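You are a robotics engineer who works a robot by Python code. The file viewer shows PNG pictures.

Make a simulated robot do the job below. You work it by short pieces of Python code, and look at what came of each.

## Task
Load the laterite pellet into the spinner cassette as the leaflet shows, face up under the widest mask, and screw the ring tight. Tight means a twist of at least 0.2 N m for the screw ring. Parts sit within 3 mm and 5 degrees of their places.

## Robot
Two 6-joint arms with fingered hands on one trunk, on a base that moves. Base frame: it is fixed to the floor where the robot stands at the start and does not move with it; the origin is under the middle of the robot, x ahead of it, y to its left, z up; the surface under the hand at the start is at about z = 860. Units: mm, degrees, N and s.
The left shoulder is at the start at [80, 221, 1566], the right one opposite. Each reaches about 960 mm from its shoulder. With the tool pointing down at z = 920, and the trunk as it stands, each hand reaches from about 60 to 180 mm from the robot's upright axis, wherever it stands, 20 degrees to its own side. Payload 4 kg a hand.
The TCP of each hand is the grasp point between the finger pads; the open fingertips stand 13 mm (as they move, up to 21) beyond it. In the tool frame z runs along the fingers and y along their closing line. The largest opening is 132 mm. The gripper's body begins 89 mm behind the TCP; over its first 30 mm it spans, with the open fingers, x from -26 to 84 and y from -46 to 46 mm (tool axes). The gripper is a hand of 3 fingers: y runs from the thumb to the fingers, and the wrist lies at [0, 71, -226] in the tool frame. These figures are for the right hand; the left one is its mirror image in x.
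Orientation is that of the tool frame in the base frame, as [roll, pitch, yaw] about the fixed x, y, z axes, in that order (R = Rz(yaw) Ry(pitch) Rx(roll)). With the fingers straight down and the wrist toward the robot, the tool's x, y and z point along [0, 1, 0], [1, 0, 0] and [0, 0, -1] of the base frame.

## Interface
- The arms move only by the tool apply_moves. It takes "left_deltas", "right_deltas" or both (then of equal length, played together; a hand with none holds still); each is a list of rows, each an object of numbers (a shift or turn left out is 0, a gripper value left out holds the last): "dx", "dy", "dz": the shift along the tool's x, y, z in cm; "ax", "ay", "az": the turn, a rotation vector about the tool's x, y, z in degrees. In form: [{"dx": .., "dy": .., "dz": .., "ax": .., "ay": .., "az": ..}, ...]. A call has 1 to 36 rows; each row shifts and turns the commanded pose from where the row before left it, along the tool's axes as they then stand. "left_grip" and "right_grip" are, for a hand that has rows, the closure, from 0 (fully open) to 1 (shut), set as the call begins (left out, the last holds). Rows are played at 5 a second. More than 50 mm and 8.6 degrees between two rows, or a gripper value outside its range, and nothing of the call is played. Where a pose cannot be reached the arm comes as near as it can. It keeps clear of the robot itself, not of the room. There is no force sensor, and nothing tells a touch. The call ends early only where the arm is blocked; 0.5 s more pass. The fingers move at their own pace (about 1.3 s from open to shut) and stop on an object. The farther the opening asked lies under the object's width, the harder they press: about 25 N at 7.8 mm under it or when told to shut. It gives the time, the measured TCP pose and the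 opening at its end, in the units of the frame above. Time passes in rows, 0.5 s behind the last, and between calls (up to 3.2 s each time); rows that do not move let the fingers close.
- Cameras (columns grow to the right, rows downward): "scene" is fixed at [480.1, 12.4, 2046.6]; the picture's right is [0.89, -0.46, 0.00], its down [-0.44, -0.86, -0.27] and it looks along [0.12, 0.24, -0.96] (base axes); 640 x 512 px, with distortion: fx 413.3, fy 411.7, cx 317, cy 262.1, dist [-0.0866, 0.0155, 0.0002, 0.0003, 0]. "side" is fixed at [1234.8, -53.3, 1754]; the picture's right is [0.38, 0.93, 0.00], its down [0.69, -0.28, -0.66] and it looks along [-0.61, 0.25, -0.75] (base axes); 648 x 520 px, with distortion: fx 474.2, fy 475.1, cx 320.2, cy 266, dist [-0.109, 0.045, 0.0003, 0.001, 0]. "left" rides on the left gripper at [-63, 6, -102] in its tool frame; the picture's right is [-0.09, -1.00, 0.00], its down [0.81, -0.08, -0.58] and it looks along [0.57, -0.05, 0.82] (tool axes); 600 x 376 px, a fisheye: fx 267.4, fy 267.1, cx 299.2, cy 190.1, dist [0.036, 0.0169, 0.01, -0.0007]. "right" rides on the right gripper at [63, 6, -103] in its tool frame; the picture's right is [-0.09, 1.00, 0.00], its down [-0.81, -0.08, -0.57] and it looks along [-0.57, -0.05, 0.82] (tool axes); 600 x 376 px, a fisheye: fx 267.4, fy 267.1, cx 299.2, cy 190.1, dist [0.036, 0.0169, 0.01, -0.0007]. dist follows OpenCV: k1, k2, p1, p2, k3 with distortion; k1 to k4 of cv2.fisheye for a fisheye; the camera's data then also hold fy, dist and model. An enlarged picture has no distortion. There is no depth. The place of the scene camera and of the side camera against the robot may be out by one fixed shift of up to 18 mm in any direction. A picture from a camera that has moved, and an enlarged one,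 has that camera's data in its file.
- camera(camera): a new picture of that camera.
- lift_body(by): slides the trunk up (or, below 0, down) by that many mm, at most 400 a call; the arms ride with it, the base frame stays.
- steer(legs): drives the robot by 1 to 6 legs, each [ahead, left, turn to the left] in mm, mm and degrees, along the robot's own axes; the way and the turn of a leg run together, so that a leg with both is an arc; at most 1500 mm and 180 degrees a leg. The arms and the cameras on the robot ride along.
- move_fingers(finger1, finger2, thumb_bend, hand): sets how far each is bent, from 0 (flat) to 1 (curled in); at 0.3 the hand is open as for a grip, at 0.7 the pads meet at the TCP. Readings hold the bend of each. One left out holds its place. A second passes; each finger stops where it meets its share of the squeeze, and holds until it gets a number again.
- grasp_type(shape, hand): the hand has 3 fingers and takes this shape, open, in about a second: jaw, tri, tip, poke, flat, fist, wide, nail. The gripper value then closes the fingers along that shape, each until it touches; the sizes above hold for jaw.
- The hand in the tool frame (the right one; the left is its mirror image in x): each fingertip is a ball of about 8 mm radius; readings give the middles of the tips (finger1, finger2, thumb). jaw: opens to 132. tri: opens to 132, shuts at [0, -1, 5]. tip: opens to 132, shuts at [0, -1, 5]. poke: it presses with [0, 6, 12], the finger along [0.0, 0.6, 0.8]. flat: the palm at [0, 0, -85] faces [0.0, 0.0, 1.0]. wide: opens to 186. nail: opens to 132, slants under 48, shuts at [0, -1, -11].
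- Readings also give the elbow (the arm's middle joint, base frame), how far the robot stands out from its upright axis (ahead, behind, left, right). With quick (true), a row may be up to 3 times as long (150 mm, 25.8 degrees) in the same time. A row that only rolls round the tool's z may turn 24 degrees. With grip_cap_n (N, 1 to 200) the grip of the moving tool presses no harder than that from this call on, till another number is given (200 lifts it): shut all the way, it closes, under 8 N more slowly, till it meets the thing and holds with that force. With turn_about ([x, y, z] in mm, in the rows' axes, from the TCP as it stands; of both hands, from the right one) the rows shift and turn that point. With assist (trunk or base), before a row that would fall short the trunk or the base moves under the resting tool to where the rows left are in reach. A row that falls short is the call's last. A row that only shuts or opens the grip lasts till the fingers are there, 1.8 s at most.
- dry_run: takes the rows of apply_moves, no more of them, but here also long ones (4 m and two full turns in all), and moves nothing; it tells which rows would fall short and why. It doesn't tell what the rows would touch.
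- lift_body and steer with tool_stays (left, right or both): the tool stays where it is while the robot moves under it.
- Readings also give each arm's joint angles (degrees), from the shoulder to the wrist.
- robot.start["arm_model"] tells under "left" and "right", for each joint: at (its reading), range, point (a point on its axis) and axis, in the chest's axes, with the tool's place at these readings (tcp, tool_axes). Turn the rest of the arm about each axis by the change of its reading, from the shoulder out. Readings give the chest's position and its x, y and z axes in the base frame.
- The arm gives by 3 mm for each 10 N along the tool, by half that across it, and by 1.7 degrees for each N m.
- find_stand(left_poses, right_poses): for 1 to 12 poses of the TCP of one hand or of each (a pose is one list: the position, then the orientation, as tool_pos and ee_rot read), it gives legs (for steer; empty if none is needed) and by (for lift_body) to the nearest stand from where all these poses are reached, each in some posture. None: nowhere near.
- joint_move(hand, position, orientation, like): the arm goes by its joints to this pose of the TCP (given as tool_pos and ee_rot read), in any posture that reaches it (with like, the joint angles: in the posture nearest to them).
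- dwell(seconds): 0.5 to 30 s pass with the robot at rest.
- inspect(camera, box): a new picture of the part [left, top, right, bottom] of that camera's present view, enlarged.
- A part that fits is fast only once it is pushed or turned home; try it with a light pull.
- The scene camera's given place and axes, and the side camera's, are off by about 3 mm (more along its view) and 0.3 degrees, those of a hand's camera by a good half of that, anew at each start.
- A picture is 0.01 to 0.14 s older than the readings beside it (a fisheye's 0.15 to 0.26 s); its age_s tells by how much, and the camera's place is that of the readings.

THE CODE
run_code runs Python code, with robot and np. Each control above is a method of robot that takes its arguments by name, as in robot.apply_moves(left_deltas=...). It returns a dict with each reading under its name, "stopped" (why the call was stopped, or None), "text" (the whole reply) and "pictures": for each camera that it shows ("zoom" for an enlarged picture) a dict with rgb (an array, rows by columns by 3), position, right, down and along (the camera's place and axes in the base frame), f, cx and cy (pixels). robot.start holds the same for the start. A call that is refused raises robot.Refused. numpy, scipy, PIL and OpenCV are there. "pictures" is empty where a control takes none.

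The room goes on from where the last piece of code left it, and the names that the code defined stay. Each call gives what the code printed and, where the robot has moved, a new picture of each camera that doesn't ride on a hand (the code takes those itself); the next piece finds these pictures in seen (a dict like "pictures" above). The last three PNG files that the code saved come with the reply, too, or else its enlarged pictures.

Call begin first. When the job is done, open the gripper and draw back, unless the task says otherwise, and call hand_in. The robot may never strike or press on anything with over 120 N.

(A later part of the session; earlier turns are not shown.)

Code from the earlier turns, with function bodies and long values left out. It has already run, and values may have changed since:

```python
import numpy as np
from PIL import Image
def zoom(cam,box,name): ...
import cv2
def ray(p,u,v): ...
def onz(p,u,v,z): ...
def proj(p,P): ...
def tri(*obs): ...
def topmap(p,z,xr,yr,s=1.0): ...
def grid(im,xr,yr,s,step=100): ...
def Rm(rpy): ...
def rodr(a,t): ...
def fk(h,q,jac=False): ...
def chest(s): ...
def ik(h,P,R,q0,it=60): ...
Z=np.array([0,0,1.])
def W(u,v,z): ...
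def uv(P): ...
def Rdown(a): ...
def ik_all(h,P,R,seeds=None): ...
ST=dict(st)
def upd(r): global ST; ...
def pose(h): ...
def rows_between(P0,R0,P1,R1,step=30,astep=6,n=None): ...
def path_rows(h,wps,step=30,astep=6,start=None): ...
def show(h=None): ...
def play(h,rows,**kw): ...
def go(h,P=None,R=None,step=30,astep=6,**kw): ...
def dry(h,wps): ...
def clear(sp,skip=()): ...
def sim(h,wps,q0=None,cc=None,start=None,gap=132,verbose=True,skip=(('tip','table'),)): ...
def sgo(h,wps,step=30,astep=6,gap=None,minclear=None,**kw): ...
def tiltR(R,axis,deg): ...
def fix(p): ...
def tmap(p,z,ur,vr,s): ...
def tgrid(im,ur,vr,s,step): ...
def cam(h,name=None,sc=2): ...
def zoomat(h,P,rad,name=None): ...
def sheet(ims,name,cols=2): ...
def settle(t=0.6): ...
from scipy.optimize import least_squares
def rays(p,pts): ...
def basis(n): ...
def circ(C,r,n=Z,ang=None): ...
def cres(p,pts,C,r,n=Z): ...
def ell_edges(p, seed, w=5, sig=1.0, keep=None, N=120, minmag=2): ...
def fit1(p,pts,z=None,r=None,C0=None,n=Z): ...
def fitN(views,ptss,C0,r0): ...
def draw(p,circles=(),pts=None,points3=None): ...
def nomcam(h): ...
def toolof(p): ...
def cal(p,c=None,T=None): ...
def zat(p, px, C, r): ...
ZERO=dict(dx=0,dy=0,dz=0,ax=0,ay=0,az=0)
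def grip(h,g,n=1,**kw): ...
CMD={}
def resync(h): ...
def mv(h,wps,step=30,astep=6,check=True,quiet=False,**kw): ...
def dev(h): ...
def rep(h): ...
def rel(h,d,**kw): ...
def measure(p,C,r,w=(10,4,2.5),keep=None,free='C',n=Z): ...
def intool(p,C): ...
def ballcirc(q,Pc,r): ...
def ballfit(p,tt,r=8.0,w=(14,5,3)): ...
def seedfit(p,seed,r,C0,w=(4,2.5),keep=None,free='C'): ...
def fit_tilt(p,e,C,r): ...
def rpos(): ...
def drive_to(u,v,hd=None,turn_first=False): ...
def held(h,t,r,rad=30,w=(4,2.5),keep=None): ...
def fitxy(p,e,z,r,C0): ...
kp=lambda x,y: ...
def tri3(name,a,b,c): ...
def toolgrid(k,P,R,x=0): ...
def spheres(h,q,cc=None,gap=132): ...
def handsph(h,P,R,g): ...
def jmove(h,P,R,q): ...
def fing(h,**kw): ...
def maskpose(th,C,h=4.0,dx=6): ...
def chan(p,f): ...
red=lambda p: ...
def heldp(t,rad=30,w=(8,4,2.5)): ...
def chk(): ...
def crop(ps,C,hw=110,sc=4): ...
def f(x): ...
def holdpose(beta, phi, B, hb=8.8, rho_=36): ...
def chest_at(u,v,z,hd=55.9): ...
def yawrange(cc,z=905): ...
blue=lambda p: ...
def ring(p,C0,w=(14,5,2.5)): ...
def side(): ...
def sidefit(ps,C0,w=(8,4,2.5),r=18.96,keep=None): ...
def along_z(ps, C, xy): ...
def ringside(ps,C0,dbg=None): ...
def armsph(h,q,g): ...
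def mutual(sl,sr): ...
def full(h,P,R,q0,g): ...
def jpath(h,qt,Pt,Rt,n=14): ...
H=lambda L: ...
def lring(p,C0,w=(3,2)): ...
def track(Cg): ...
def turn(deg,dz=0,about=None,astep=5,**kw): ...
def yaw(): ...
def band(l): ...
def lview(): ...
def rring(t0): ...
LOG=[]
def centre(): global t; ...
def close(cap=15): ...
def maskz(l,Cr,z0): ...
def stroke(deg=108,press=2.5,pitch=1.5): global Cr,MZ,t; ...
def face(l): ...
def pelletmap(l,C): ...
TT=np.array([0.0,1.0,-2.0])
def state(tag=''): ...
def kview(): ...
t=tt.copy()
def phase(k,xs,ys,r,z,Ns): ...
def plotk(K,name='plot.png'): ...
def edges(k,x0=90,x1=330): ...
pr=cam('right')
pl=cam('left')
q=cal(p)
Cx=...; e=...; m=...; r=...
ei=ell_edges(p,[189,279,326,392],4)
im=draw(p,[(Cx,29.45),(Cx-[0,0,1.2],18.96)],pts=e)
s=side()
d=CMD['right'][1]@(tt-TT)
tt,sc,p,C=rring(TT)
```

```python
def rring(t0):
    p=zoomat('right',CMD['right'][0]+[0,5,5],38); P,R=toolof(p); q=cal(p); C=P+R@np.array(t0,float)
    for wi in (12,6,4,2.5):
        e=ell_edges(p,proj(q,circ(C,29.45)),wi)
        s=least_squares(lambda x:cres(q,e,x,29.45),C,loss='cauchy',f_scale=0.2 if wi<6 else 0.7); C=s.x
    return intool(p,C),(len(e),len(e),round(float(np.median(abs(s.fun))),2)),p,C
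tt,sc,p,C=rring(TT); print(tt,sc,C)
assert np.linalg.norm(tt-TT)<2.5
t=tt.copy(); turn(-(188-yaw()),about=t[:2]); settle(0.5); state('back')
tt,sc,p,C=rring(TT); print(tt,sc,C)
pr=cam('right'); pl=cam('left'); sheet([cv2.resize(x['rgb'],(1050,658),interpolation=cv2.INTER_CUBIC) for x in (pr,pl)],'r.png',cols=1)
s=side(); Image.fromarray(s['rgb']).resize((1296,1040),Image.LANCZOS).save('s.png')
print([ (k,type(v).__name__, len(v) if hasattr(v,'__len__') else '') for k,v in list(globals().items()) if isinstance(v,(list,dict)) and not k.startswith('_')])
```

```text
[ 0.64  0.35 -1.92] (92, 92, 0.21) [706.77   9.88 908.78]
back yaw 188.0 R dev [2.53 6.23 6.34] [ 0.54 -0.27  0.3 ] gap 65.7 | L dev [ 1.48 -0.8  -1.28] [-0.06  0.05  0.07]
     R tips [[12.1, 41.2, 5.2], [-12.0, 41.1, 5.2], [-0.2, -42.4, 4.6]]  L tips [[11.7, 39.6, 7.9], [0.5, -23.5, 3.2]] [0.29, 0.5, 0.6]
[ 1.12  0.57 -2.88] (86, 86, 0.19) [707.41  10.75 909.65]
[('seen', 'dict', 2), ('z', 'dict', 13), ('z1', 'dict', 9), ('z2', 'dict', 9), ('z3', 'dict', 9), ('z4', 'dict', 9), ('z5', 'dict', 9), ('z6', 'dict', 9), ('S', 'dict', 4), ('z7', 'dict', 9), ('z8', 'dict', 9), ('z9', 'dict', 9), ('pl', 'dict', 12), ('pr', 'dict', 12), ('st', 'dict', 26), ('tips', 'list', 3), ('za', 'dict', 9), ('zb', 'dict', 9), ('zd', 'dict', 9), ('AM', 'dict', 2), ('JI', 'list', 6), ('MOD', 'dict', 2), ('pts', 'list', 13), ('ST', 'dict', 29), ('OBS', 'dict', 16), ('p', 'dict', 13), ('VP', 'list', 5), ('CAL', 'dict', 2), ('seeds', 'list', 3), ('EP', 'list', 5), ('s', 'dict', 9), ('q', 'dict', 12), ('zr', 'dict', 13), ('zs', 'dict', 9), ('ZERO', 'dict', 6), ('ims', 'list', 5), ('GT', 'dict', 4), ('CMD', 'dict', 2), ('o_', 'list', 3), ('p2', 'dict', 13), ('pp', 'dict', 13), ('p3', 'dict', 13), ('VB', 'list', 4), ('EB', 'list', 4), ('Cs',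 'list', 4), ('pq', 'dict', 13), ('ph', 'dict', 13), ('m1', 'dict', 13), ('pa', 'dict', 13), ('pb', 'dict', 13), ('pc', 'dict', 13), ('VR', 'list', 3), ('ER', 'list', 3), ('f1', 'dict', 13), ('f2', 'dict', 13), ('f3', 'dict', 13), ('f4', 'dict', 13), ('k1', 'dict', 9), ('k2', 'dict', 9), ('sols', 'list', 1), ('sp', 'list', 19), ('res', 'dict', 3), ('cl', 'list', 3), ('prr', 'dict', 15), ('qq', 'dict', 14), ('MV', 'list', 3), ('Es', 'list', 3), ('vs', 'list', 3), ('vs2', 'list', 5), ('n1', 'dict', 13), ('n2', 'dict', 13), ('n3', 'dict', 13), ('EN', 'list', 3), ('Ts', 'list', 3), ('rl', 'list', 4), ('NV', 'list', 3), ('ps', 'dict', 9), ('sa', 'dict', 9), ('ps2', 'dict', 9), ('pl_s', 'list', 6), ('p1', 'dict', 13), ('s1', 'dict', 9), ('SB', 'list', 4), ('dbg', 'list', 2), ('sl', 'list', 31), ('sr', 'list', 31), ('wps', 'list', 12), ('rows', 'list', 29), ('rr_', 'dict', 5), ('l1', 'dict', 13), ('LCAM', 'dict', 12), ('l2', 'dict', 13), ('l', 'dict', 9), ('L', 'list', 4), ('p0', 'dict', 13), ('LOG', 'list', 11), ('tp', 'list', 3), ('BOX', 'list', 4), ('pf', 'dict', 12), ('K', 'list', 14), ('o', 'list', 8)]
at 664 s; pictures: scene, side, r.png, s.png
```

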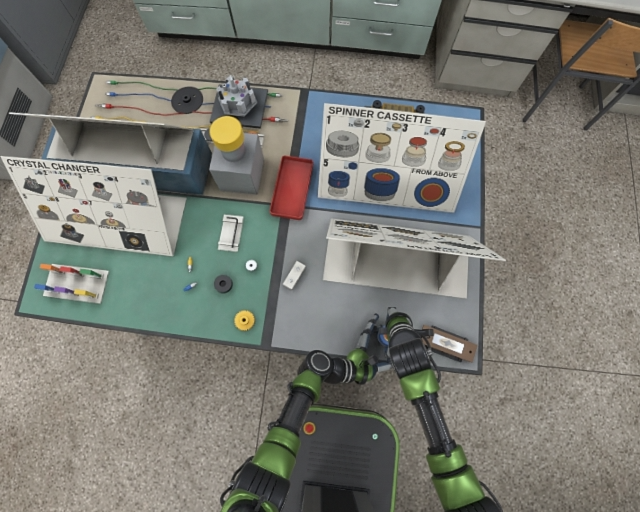

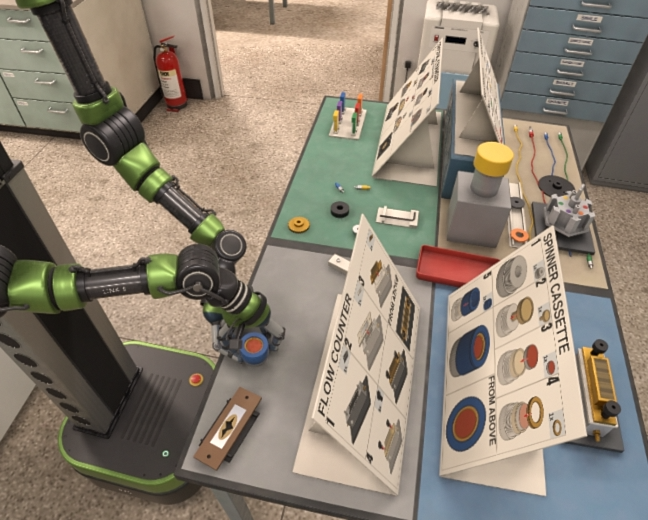

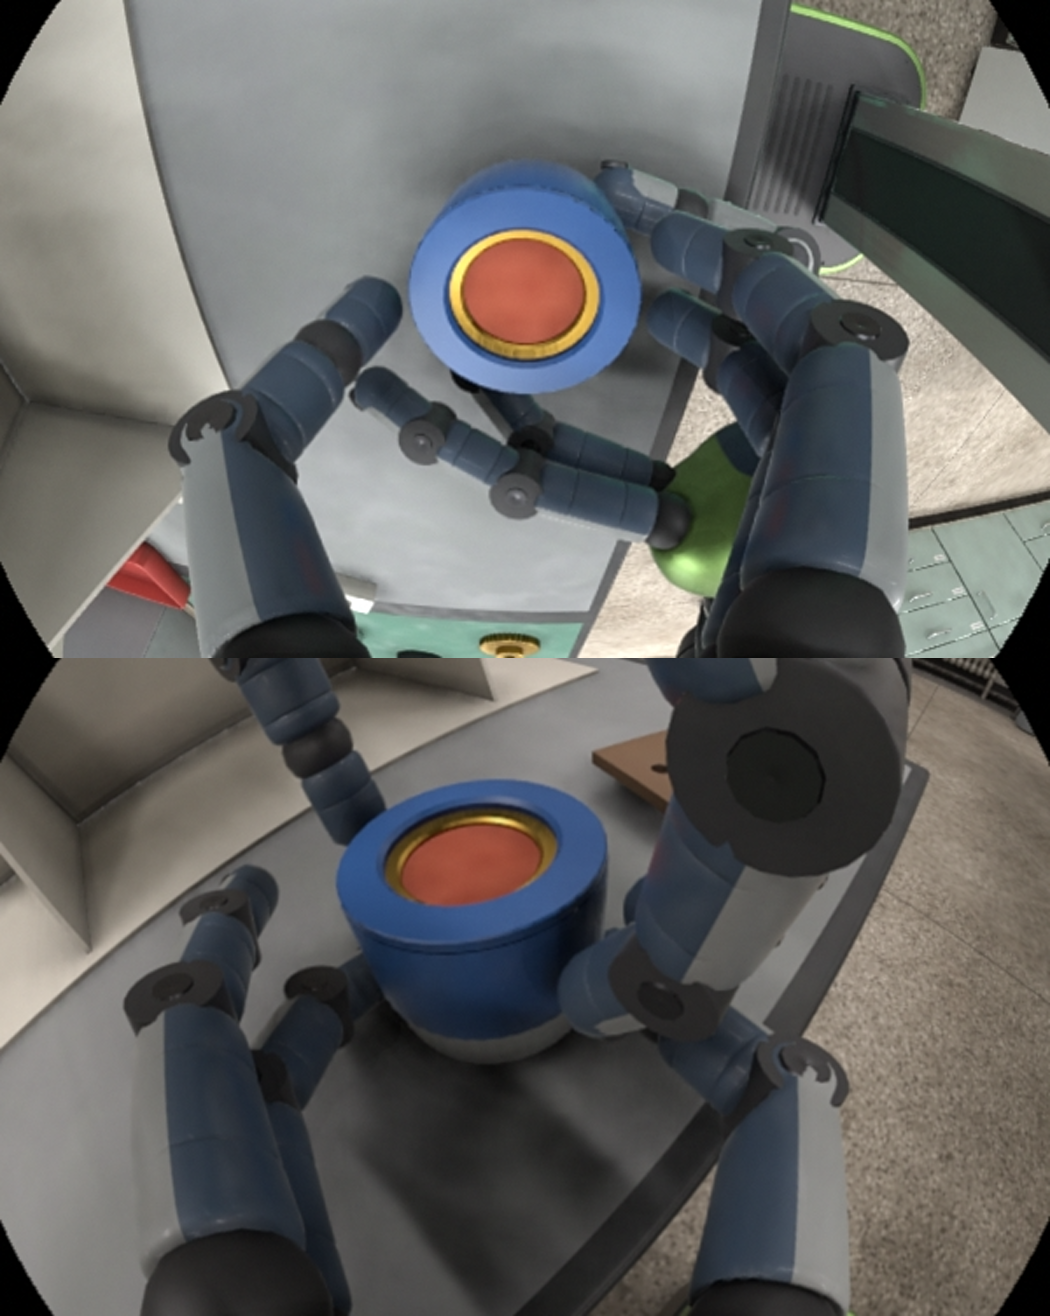

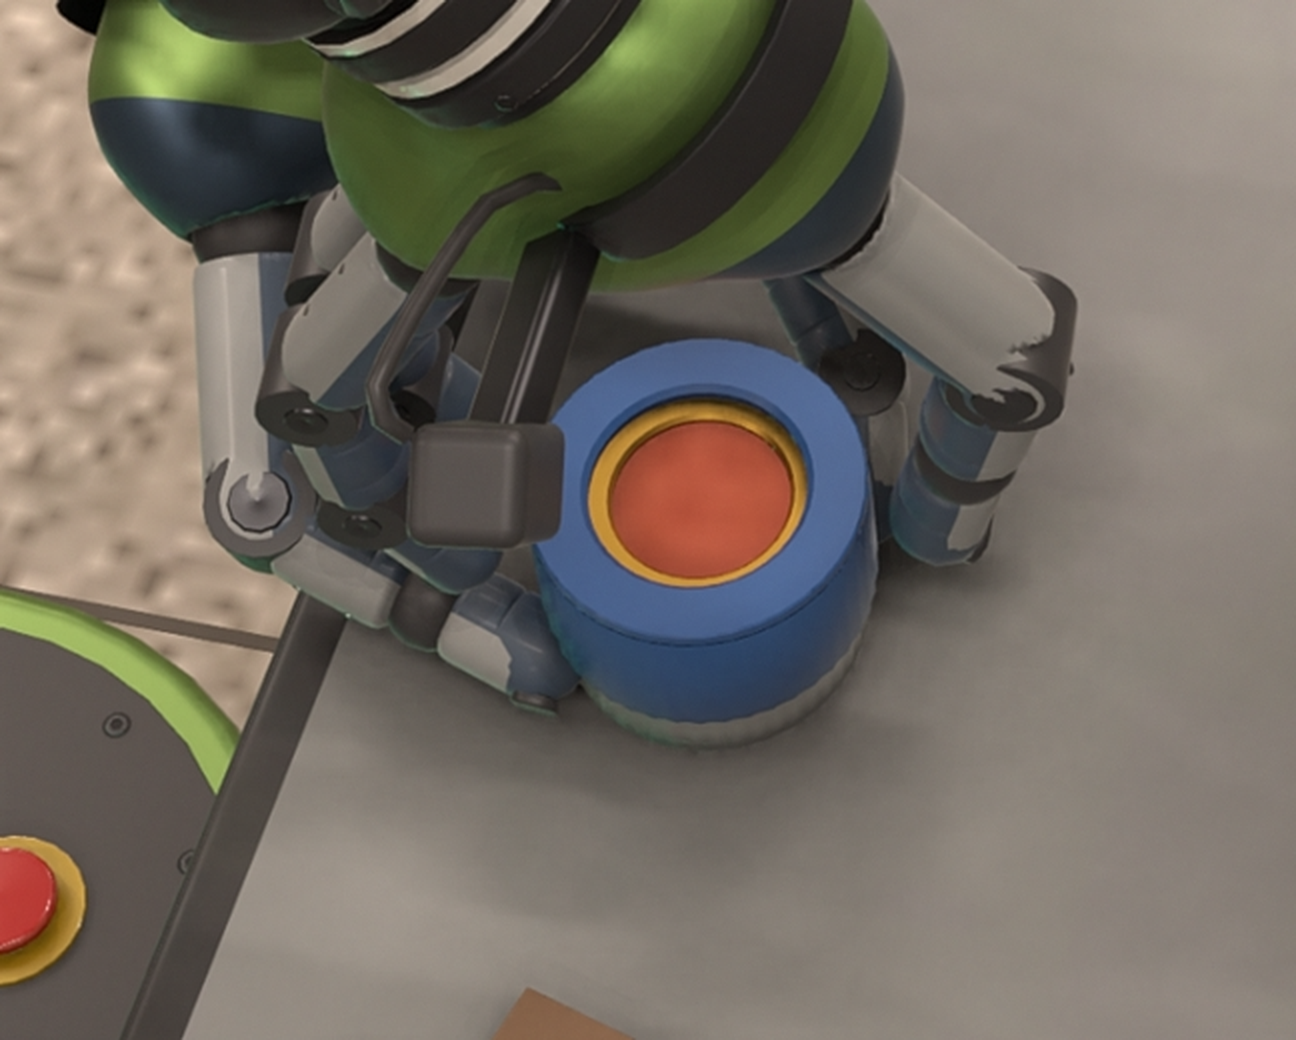

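```python
close(22); state('closed')
fing('left',finger2=0.46,thumb_bend=0.5); settle(0.5); state('left open')
tt,sc,p,C=rring(TT); print(tt,sc,C)
z=zoomat('left',[705,6,900],42)
C2,r2,m2,e2=measure(z,[706,9,909.0],29.45,w=(14,8,4,2.5)); P,R=toolof(z); print(C2,m2,len(e2),'pinch centre',P+R@[6,0,5])
Image.fromarray(draw(z,[(C2,29.45)])).resize((1200,1200),Image.LANCZOS).save('z.png')
print([(type(x),len(x) if hasattr(x,'__len__') else x) for x in LOG])
```

```text
closed yaw 188.0 R dev [2.43 6.43 6.04] [ 0.45 -0.22  0.2 ] gap 52.3 | L dev [ 1.58 -1.   -1.08] [0.02 0.03 0.06]
     R tips [[12.1, 34.1, 4.5], [-11.5, 33.9, 4.6], [0.2, -35.1, 3.0]]  L tips [[11.6, 40.5, 7.7], [0.5, -23.5, 3.2]] [0.29, 0.5, 0.6]
gap 102.8 [0.29, 0.46, 0.5] [[-12.0, 74.3, 5.5], [11.2, 47.1, 5.3], [0.3, -43.1, 4.2]]
left open yaw 188.0 R dev [1.83 4.83 5.04] [ 0.54 -0.27  0.3 ] gap 52.1 | L dev [ 1.38 -0.8  -0.68] [ 0.02  0.03 -0.04]
     R tips [[12.1, 34.1, 4.5], [-11.5, 33.9, 4.6], [-0.4, -34.2, 2.1]]  L tips [[11.2, 47.1, 5.3], [0.3, -43.1, 4.2]] [0.29, 0.46, 0.5]
[ 0.23  1.36 -2.82] (116, 116, 0.12) [705.8    9.63 907.85]
[706.33  10.45 908.86] 0.22388472519658542 106 pinch centre [703.25   1.61 870.79]
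[(<class 'dict'>, 9), (<class 'dict'>, 9), (<class 'dict'>, 9), (<class 'dict'>, 9), (<class 'dict'>, 9), (<class 'dict'>, 9), (<class 'dict'>, 9), (<class 'dict'>, 9), (<class 'dict'>, 9), (<class 'dict'>, 9), (<class 'dict'>, 9)]
at 668 s; pictures: scene, side, z.png
```

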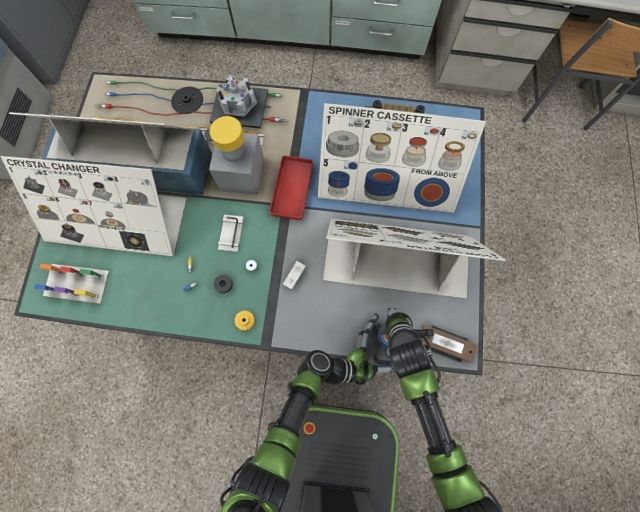

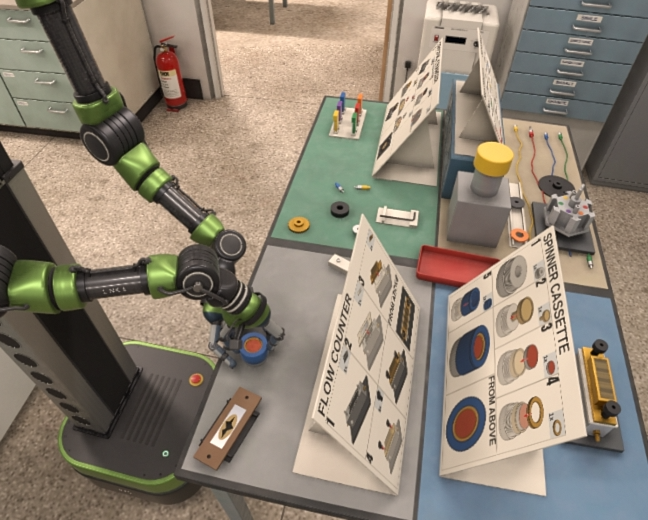

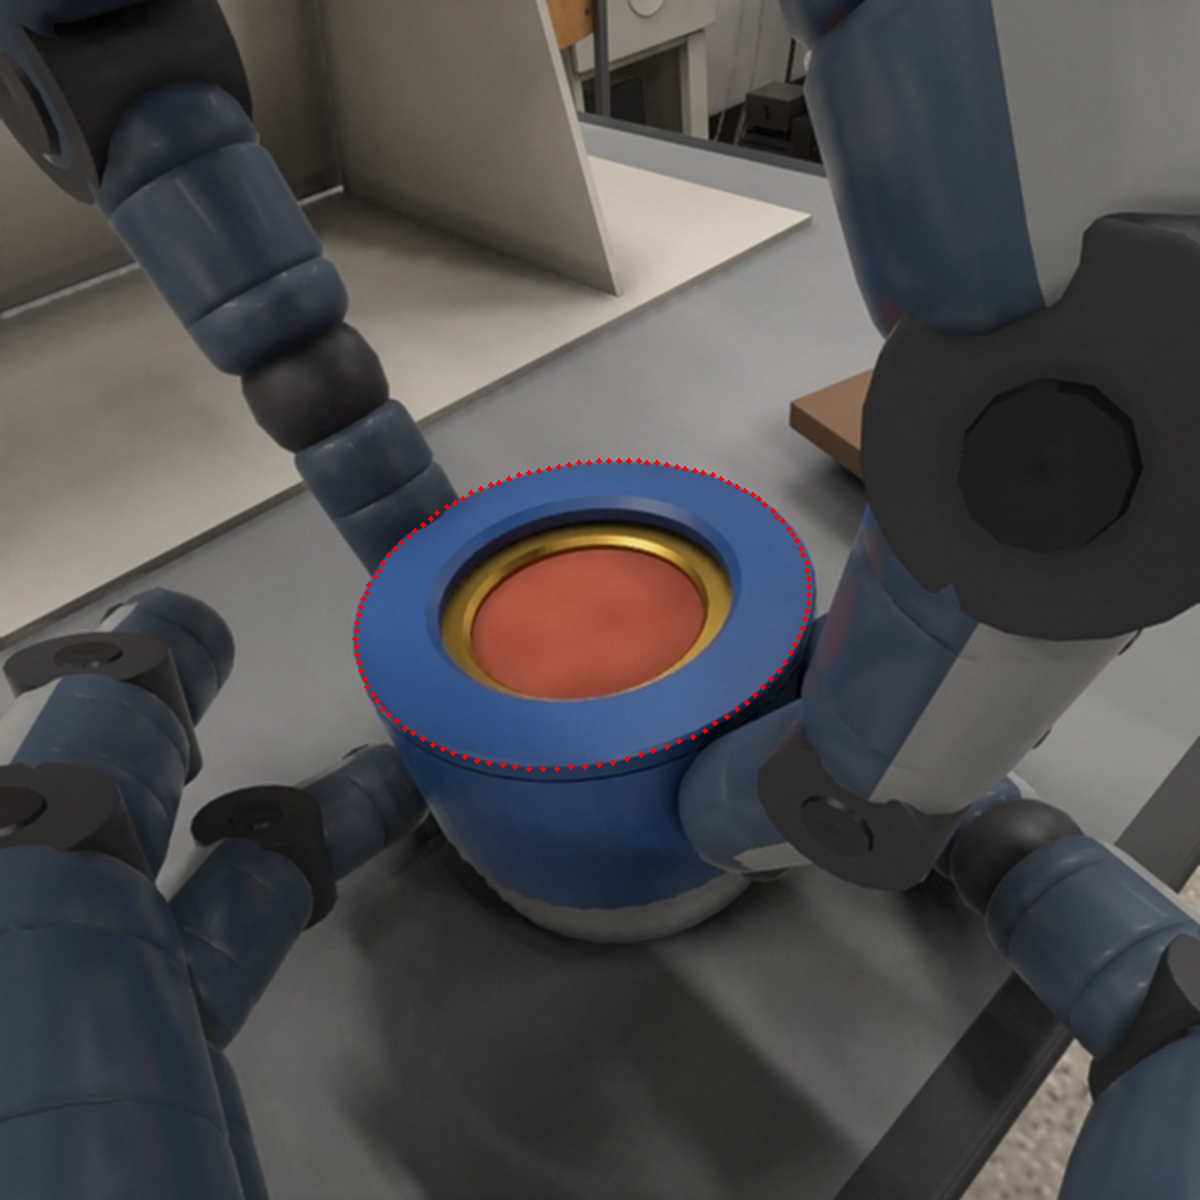

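```python
rel('right',[-3.3,-9.0,0],quiet=True,step=4); settle(0.5)
grip('right',0.47); settle(0.5)
z=zoomat('left',[703,2,900],42)
C2,r2,m2,e2=measure(z,[703,1.5,909.0],29.45,w=(14,8,4,2.5)); P,R=toolof(z); print(C2,m2,len(e2),'pinch centre',P+R@[6,0,5],'in left tool',intool(z,C2-[0,0,38]))
fing('left',finger2=0.515,thumb_bend=0.515)
rel('left',[0,0,-1.0],quiet=True); settle(0.5); state('lowered')
def fview(): return dict(robot.inspect(camera='left',box=[500,50,590,140])['pictures']['zoom'])
F0=fview(); print(F0['along'],F0['f'])
z=zoomat('left',[703,2,880],42); P,R=toolof(z); tips=[P+R@np.array(tp) for tp in ST['left_fingertips']]; print(tips)
sheet([z,F0],'z.png')
s=side(); Image.fromarray(s['rgb']).resize((1296,1040),Image.LANCZOS).save('s.png')
```

```text
right grip 0.47 gap 69.6 [0.49, 0.49, 0.49] [[12.6, 43.1, 5.2], [-12.2, 42.5, 6.2], [-0.4, -44.4, 4.1]] [703.5, 1.8, 907.1]
[701.72   1.3  909.34] 0.09635140014292887 115 pinch centre [703.1    1.76 871.39] in left tool [ 6.52 -0.26  3.67]
gap 101.2 [0.29, 0.51, 0.51] [[-12.0, 74.3, 5.5], [11.8, 40.0, 4.8], [-0.9, -40.7, 4.0]]
lowered yaw 188.0 R dev [2.23 4.73 6.04] [ 0.54 -0.27  0.3 ] gap 69.9 | L dev [ 0.88 -0.7   1.12] [-0.04 -0.06  0.07]
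     R tips [[12.6, 43.1, 5.2], [-12.2, 42.5, 6.2], [-0.4, -44.4, 4.1]]  L tips [[11.8, 40.0, 4.8], [0.4, -40.0, 4.9]] [0.29, 0.51, 0.52]
[ 0.54  0.16 -0.83] 661.3
[array([699.47,  72.41, 899.45]), array([694.75,  41.09, 872.25]), array([710.8 , -38.07, 869.71])]
at 673 s; pictures: scene, side, z.png, s.png
```

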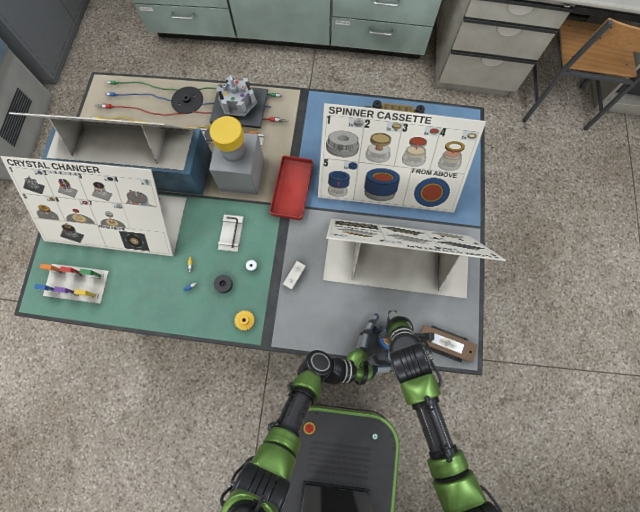

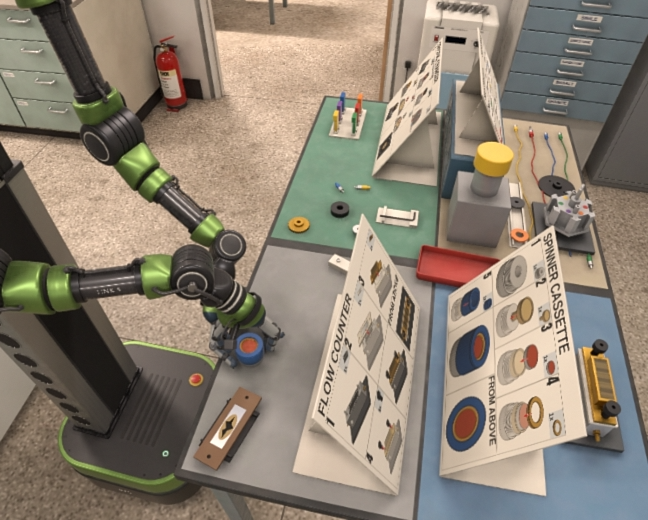

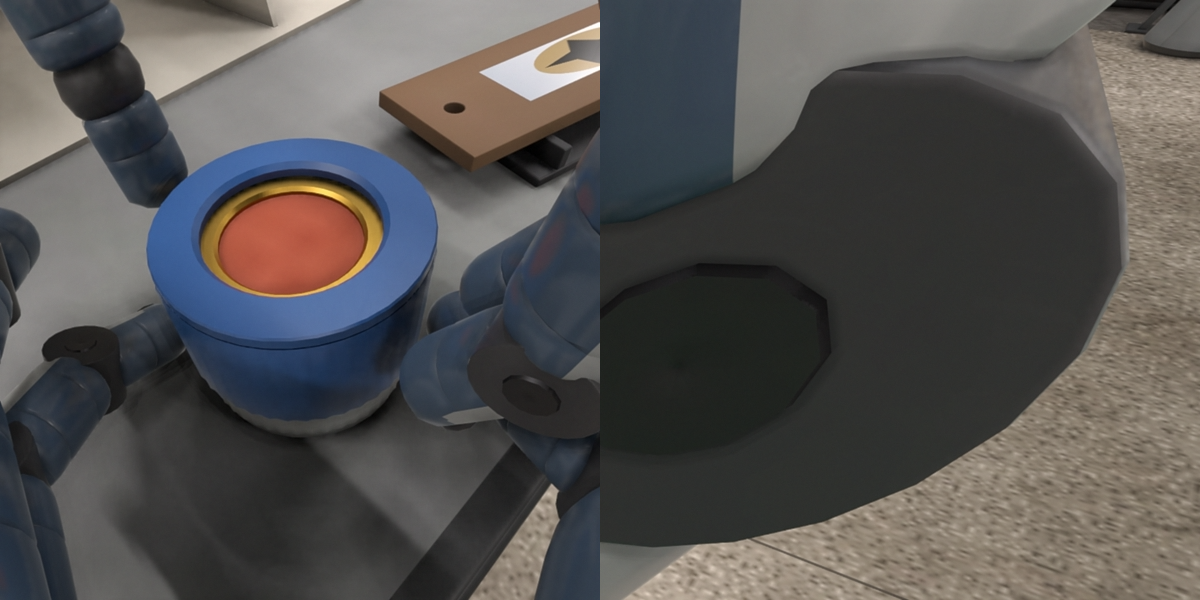

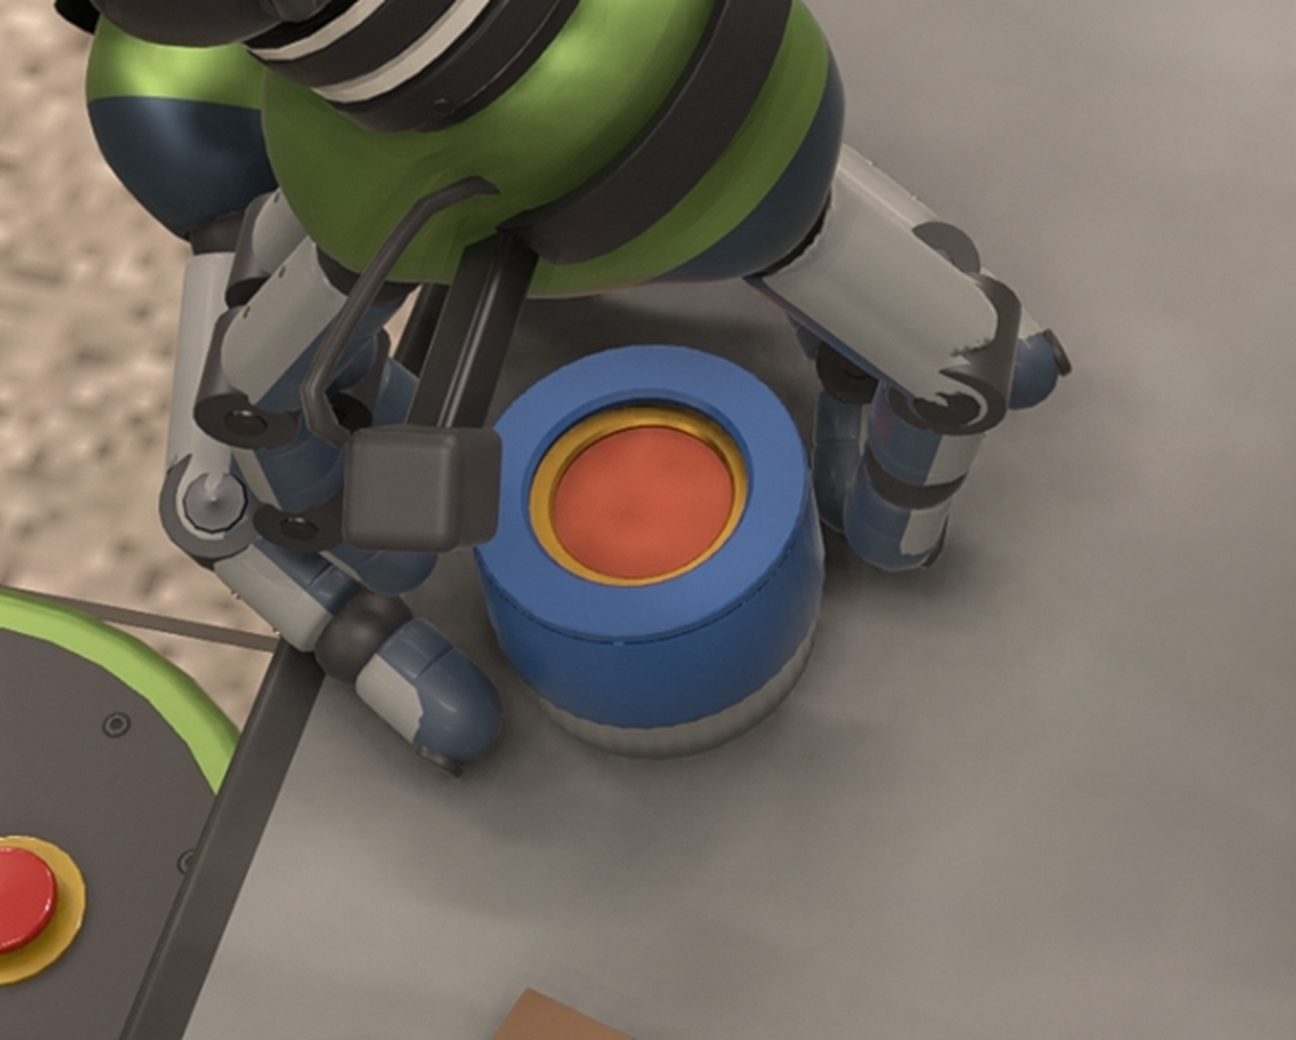

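```python
rel('left',[0,0,1.0],quiet=True)
upd(robot.apply_moves(left_deltas=[ZERO],grip_cap_n=28))
fing('left',finger2=0.54,thumb_bend=0.54)
fing('left',finger2=0.6,thumb_bend=0.555); settle(0.5); state('pinched')
tt,sc,p,C=rring(TT); print(tt,sc,C)
z=zoomat('left',[703,2,880],42); P,R=toolof(z); tips=[P+R@np.array(tp) for tp in ST['left_fingertips']]; print(tips)
sheet([z,p],'z.png')
s=side(); Image.fromarray(s['rgb']).resize((1296,1040),Image.LANCZOS).save('s.png')
```

```text
gap 96.1 [0.29, 0.55, 0.55] [[-12.0, 74.3, 5.5], [12.2, 33.1, 6.3], [-0.5, -36.0, 4.7]]
gap 92.3 [0.29, 0.55, 0.56] [[-12.0, 74.3, 5.5], [11.9, 31.3, 7.0], [-0.4, -31.8, 4.3]]
pinched yaw 188.0 R dev [2.33 5.03 6.04] [ 0.54 -0.27  0.3 ] gap 69.9 | L dev [ 0.78 -0.9  -0.48] [0.09 0.01 0.24]
     R tips [[12.6, 43.1, 5.2], [-12.2, 42.5, 6.2], [-0.4, -44.4, 4.1]]  L tips [[11.9, 31.0, 6.6], [0.4, -33.2, 3.1]] [0.29, 0.56, 0.53]
[-0.4   1.86 -0.64] (107, 107, 0.13) [702.48   0.62 907.21]
[array([699.32,  72.28, 899.66]), array([697.58,  32.61, 870.15]), array([708.2 , -31.82, 871.4 ])]
at 677 s; pictures: scene, side, z.png, s.png
```

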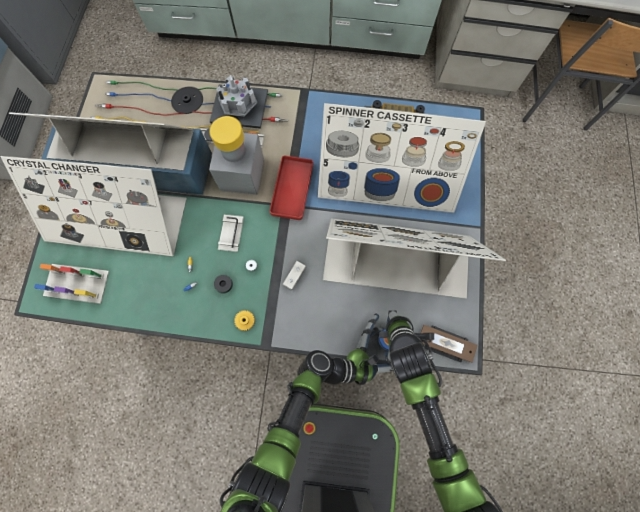

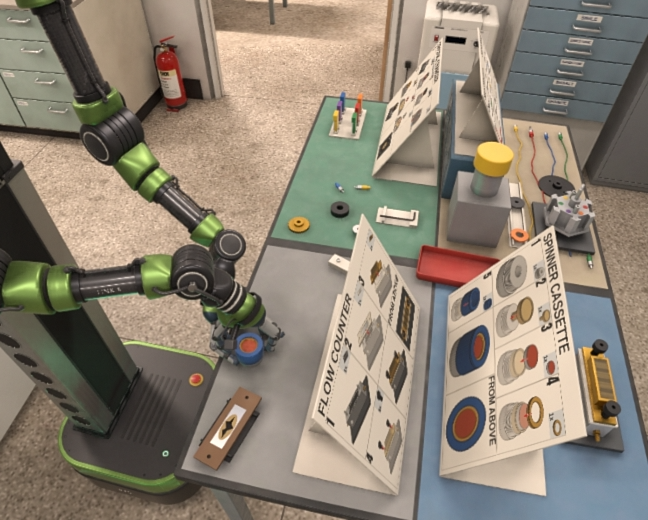

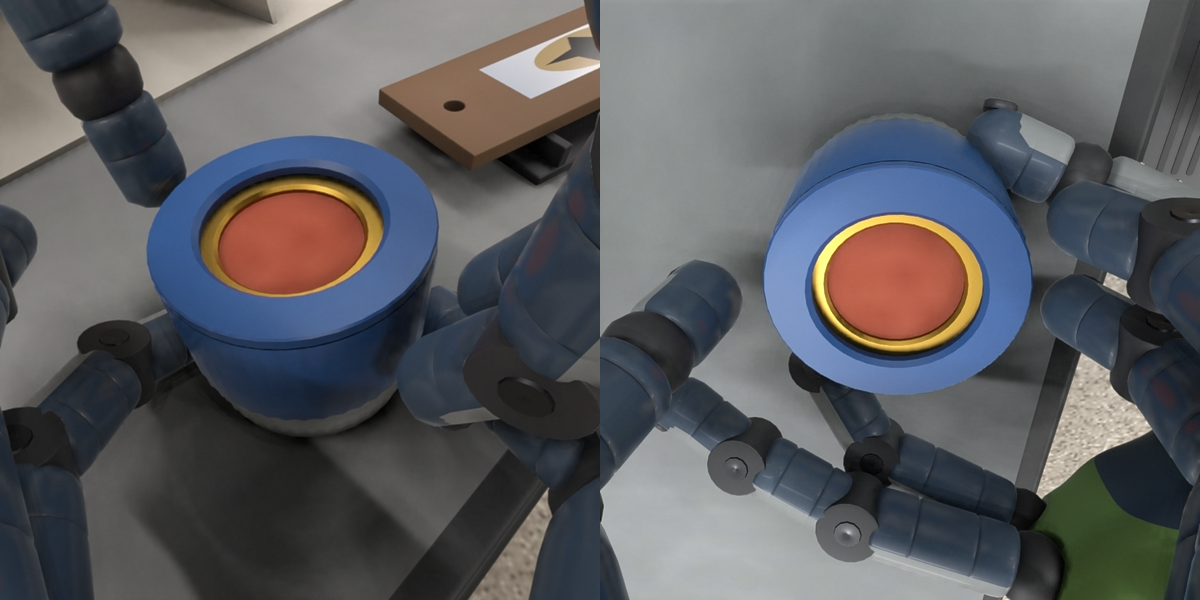

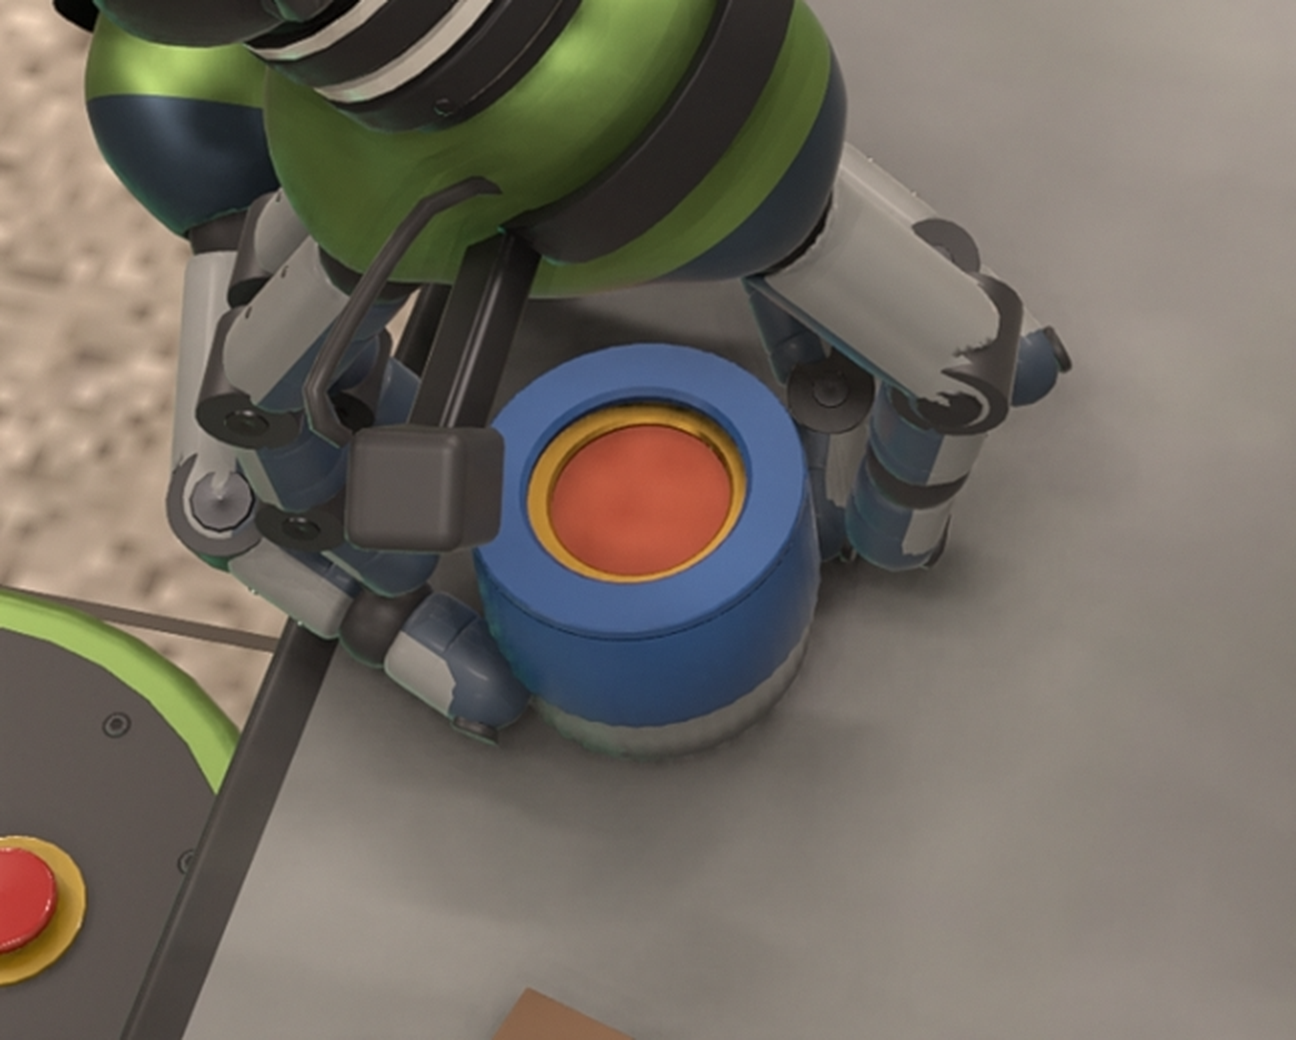

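```python
d=CMD['right'][1]@(tt-TT); d[2]=-0.7; rel('right',d,quiet=True); settle(0.5)
close(25); state('closed')
tt,sc,p,C=rring(TT); print(tt,sc,C); t=np.array([0.0,1.2,-2])
pf=fix(robot.camera(camera='left')['pictures']['left'])
BOX=[244,184,344,247]
K=[kview()]; RP=[cam('right')]; LP=[cam('left')]; YW=[yaw()]
for i in range(8):
    turn(2,about=t[:2]); settle(0.5); state('step %d'%i); K.append(kview()); RP.append(cam('right')); LP.append(cam('left')); YW.append(yaw())
    if dev('right')[1][2]>1.35 or dev('left')[1][2]<-0.9: break
edges.__defaults__=(130,360)
o=plotk(K)
sheet([k['rgb'][60:480] for k in (K[0],K[3],K[-2],K[-1])],'k.png',cols=2)
```

```text
closed yaw 188.0 R dev [0.77 5.72 4.04] [ 0.36 -0.18  0.3 ] gap 51.9 | L dev [ 0.88 -1.4  -0.48] [0.09 0.01 0.14]
     R tips [[12.1, 35.0, 4.3], [-11.9, 34.3, 4.7], [0.5, -34.5, 3.3]]  L tips [[11.9, 31.0, 6.6], [0.3, -33.4, 2.7]] [0.29, 0.56, 0.53]
[ 1.78  1.85 -2.75] (108, 108, 0.07) [702.35  -1.02 906.76]
step 0 yaw 186.0 R dev [0.73 5.74 3.94] [ 0.18 -0.09  0.6 ] gap 51.9 | L dev [ 0.78 -1.5  -0.48] [0.31 0.06 0.  ]
     R tips [[12.1, 35.0, 4.3], [-11.9, 34.3, 4.7], [0.5, -34.5, 3.3]]  L tips [[11.6, 29.3, 7.3], [0.3, -33.4, 2.7]] [0.29, 0.56, 0.53]
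step 1 yaw 184.0 R dev [0.8  5.86 3.84] [ 0.17 -0.1   0.7 ] gap 51.9 | L dev [ 0.68 -1.5  -0.48] [ 0.31  0.06 -0.1 ]
     R tips [[12.1, 33.8, 5.0], [-11.9, 34.3, 4.7], [0.5, -34.5, 3.3]]  L tips [[11.8, 31.2, 7.1], [0.3, -33.4, 2.7]] [0.29, 0.56, 0.53]
step 2 yaw 182.0 R dev [0.86 5.88 3.84] [ 0.  -0.   0.6] gap 51.9 | L dev [ 0.58 -1.5  -0.48] [ 0.31  0.06 -0.1 ]
     R tips [[12.1, 33.8, 5.0], [-11.9, 34.3, 4.7], [0.5, -34.5, 3.3]]  L tips [[11.8, 31.2, 7.1], [0.3, -33.4, 1.7]] [0.29, 0.56, 0.53]
step 3 yaw 180.0 R dev [0.93 6.   4.34] [-0.08  0.06  0.8 ] gap 51.9 | L dev [ 0.68 -1.5  -0.28] [ 0.13 -0.   -0.37]
     R tips [[12.1, 33.8, 5.0], [-11.9, 34.3, 4.7], [0.5, -34.5, 3.3]]  L tips [[11.8, 31.2, 7.1], [0.3, -33.4, 1.7]] [0.29, 0.56, 0.53]
step 4 yaw 178.0 R dev [0.99 6.23 4.04] [ 0.38 -0.16  0.7 ] gap 51.9 | L dev [ 0.78 -1.4  -0.48] [ 0.13 -0.   -0.37]
     R tips [[12.1, 33.8, 5.0], [-11.9, 34.3, 4.7], [0.5, -34.5, 3.3]]  L tips [[11.8, 31.2, 7.1], [0.3, -33.4, 1.7]] [0.29, 0.55, 0.53]
step 5 yaw 176.0 R dev [0.76 4.25 5.74] [0.26 0.17 0.3 ] gap 51.9 | L dev [ 0.88 -0.2   0.02] [ 0.28 -0.04  0.  ]
     R tips [[12.1, 33.8, 5.0], [-11.9, 34.3, 4.7], [0.5, -34.5, 3.3]]  L tips [[11.8, 31.2, 7.1], [0.2, -34.8, 3.1]] [0.29, 0.56, 0.52]
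step 6 yaw 174.0 R dev [0.43 4.38 5.24] [0.13 0.15 0.6 ] gap 51.9 | L dev [ 0.88 -0.1  -0.28] [ 0.28 -0.04 -0.1 ]
     R tips [[12.1, 33.8, 5.0], [-11.9, 34.3, 4.7], [0.5, -34.5, 3.3]]  L tips [[11.8, 31.2, 7.1], [0.0, -34.0, 2.7]] [0.29, 0.56, 0.52]
step 7 yaw 172.0 R dev [0.29 5.01 5.54] [0.48 0.24 0.4 ] gap 52.0 | L dev [ 0.98 -0.   -0.18] [ 0.28 -0.04 -0.1 ]
     R tips [[12.1, 33.8, 5.0], [-11.9, 34.3, 4.7], [0.5, -34.5, 3.3]]  L tips [[11.8, 31.2, 7.1], [0.6, -33.8, 3.3]] [0.29, 0.56, 0.52]
at 690 s; pictures: scene, side, plot.png, k.png
```

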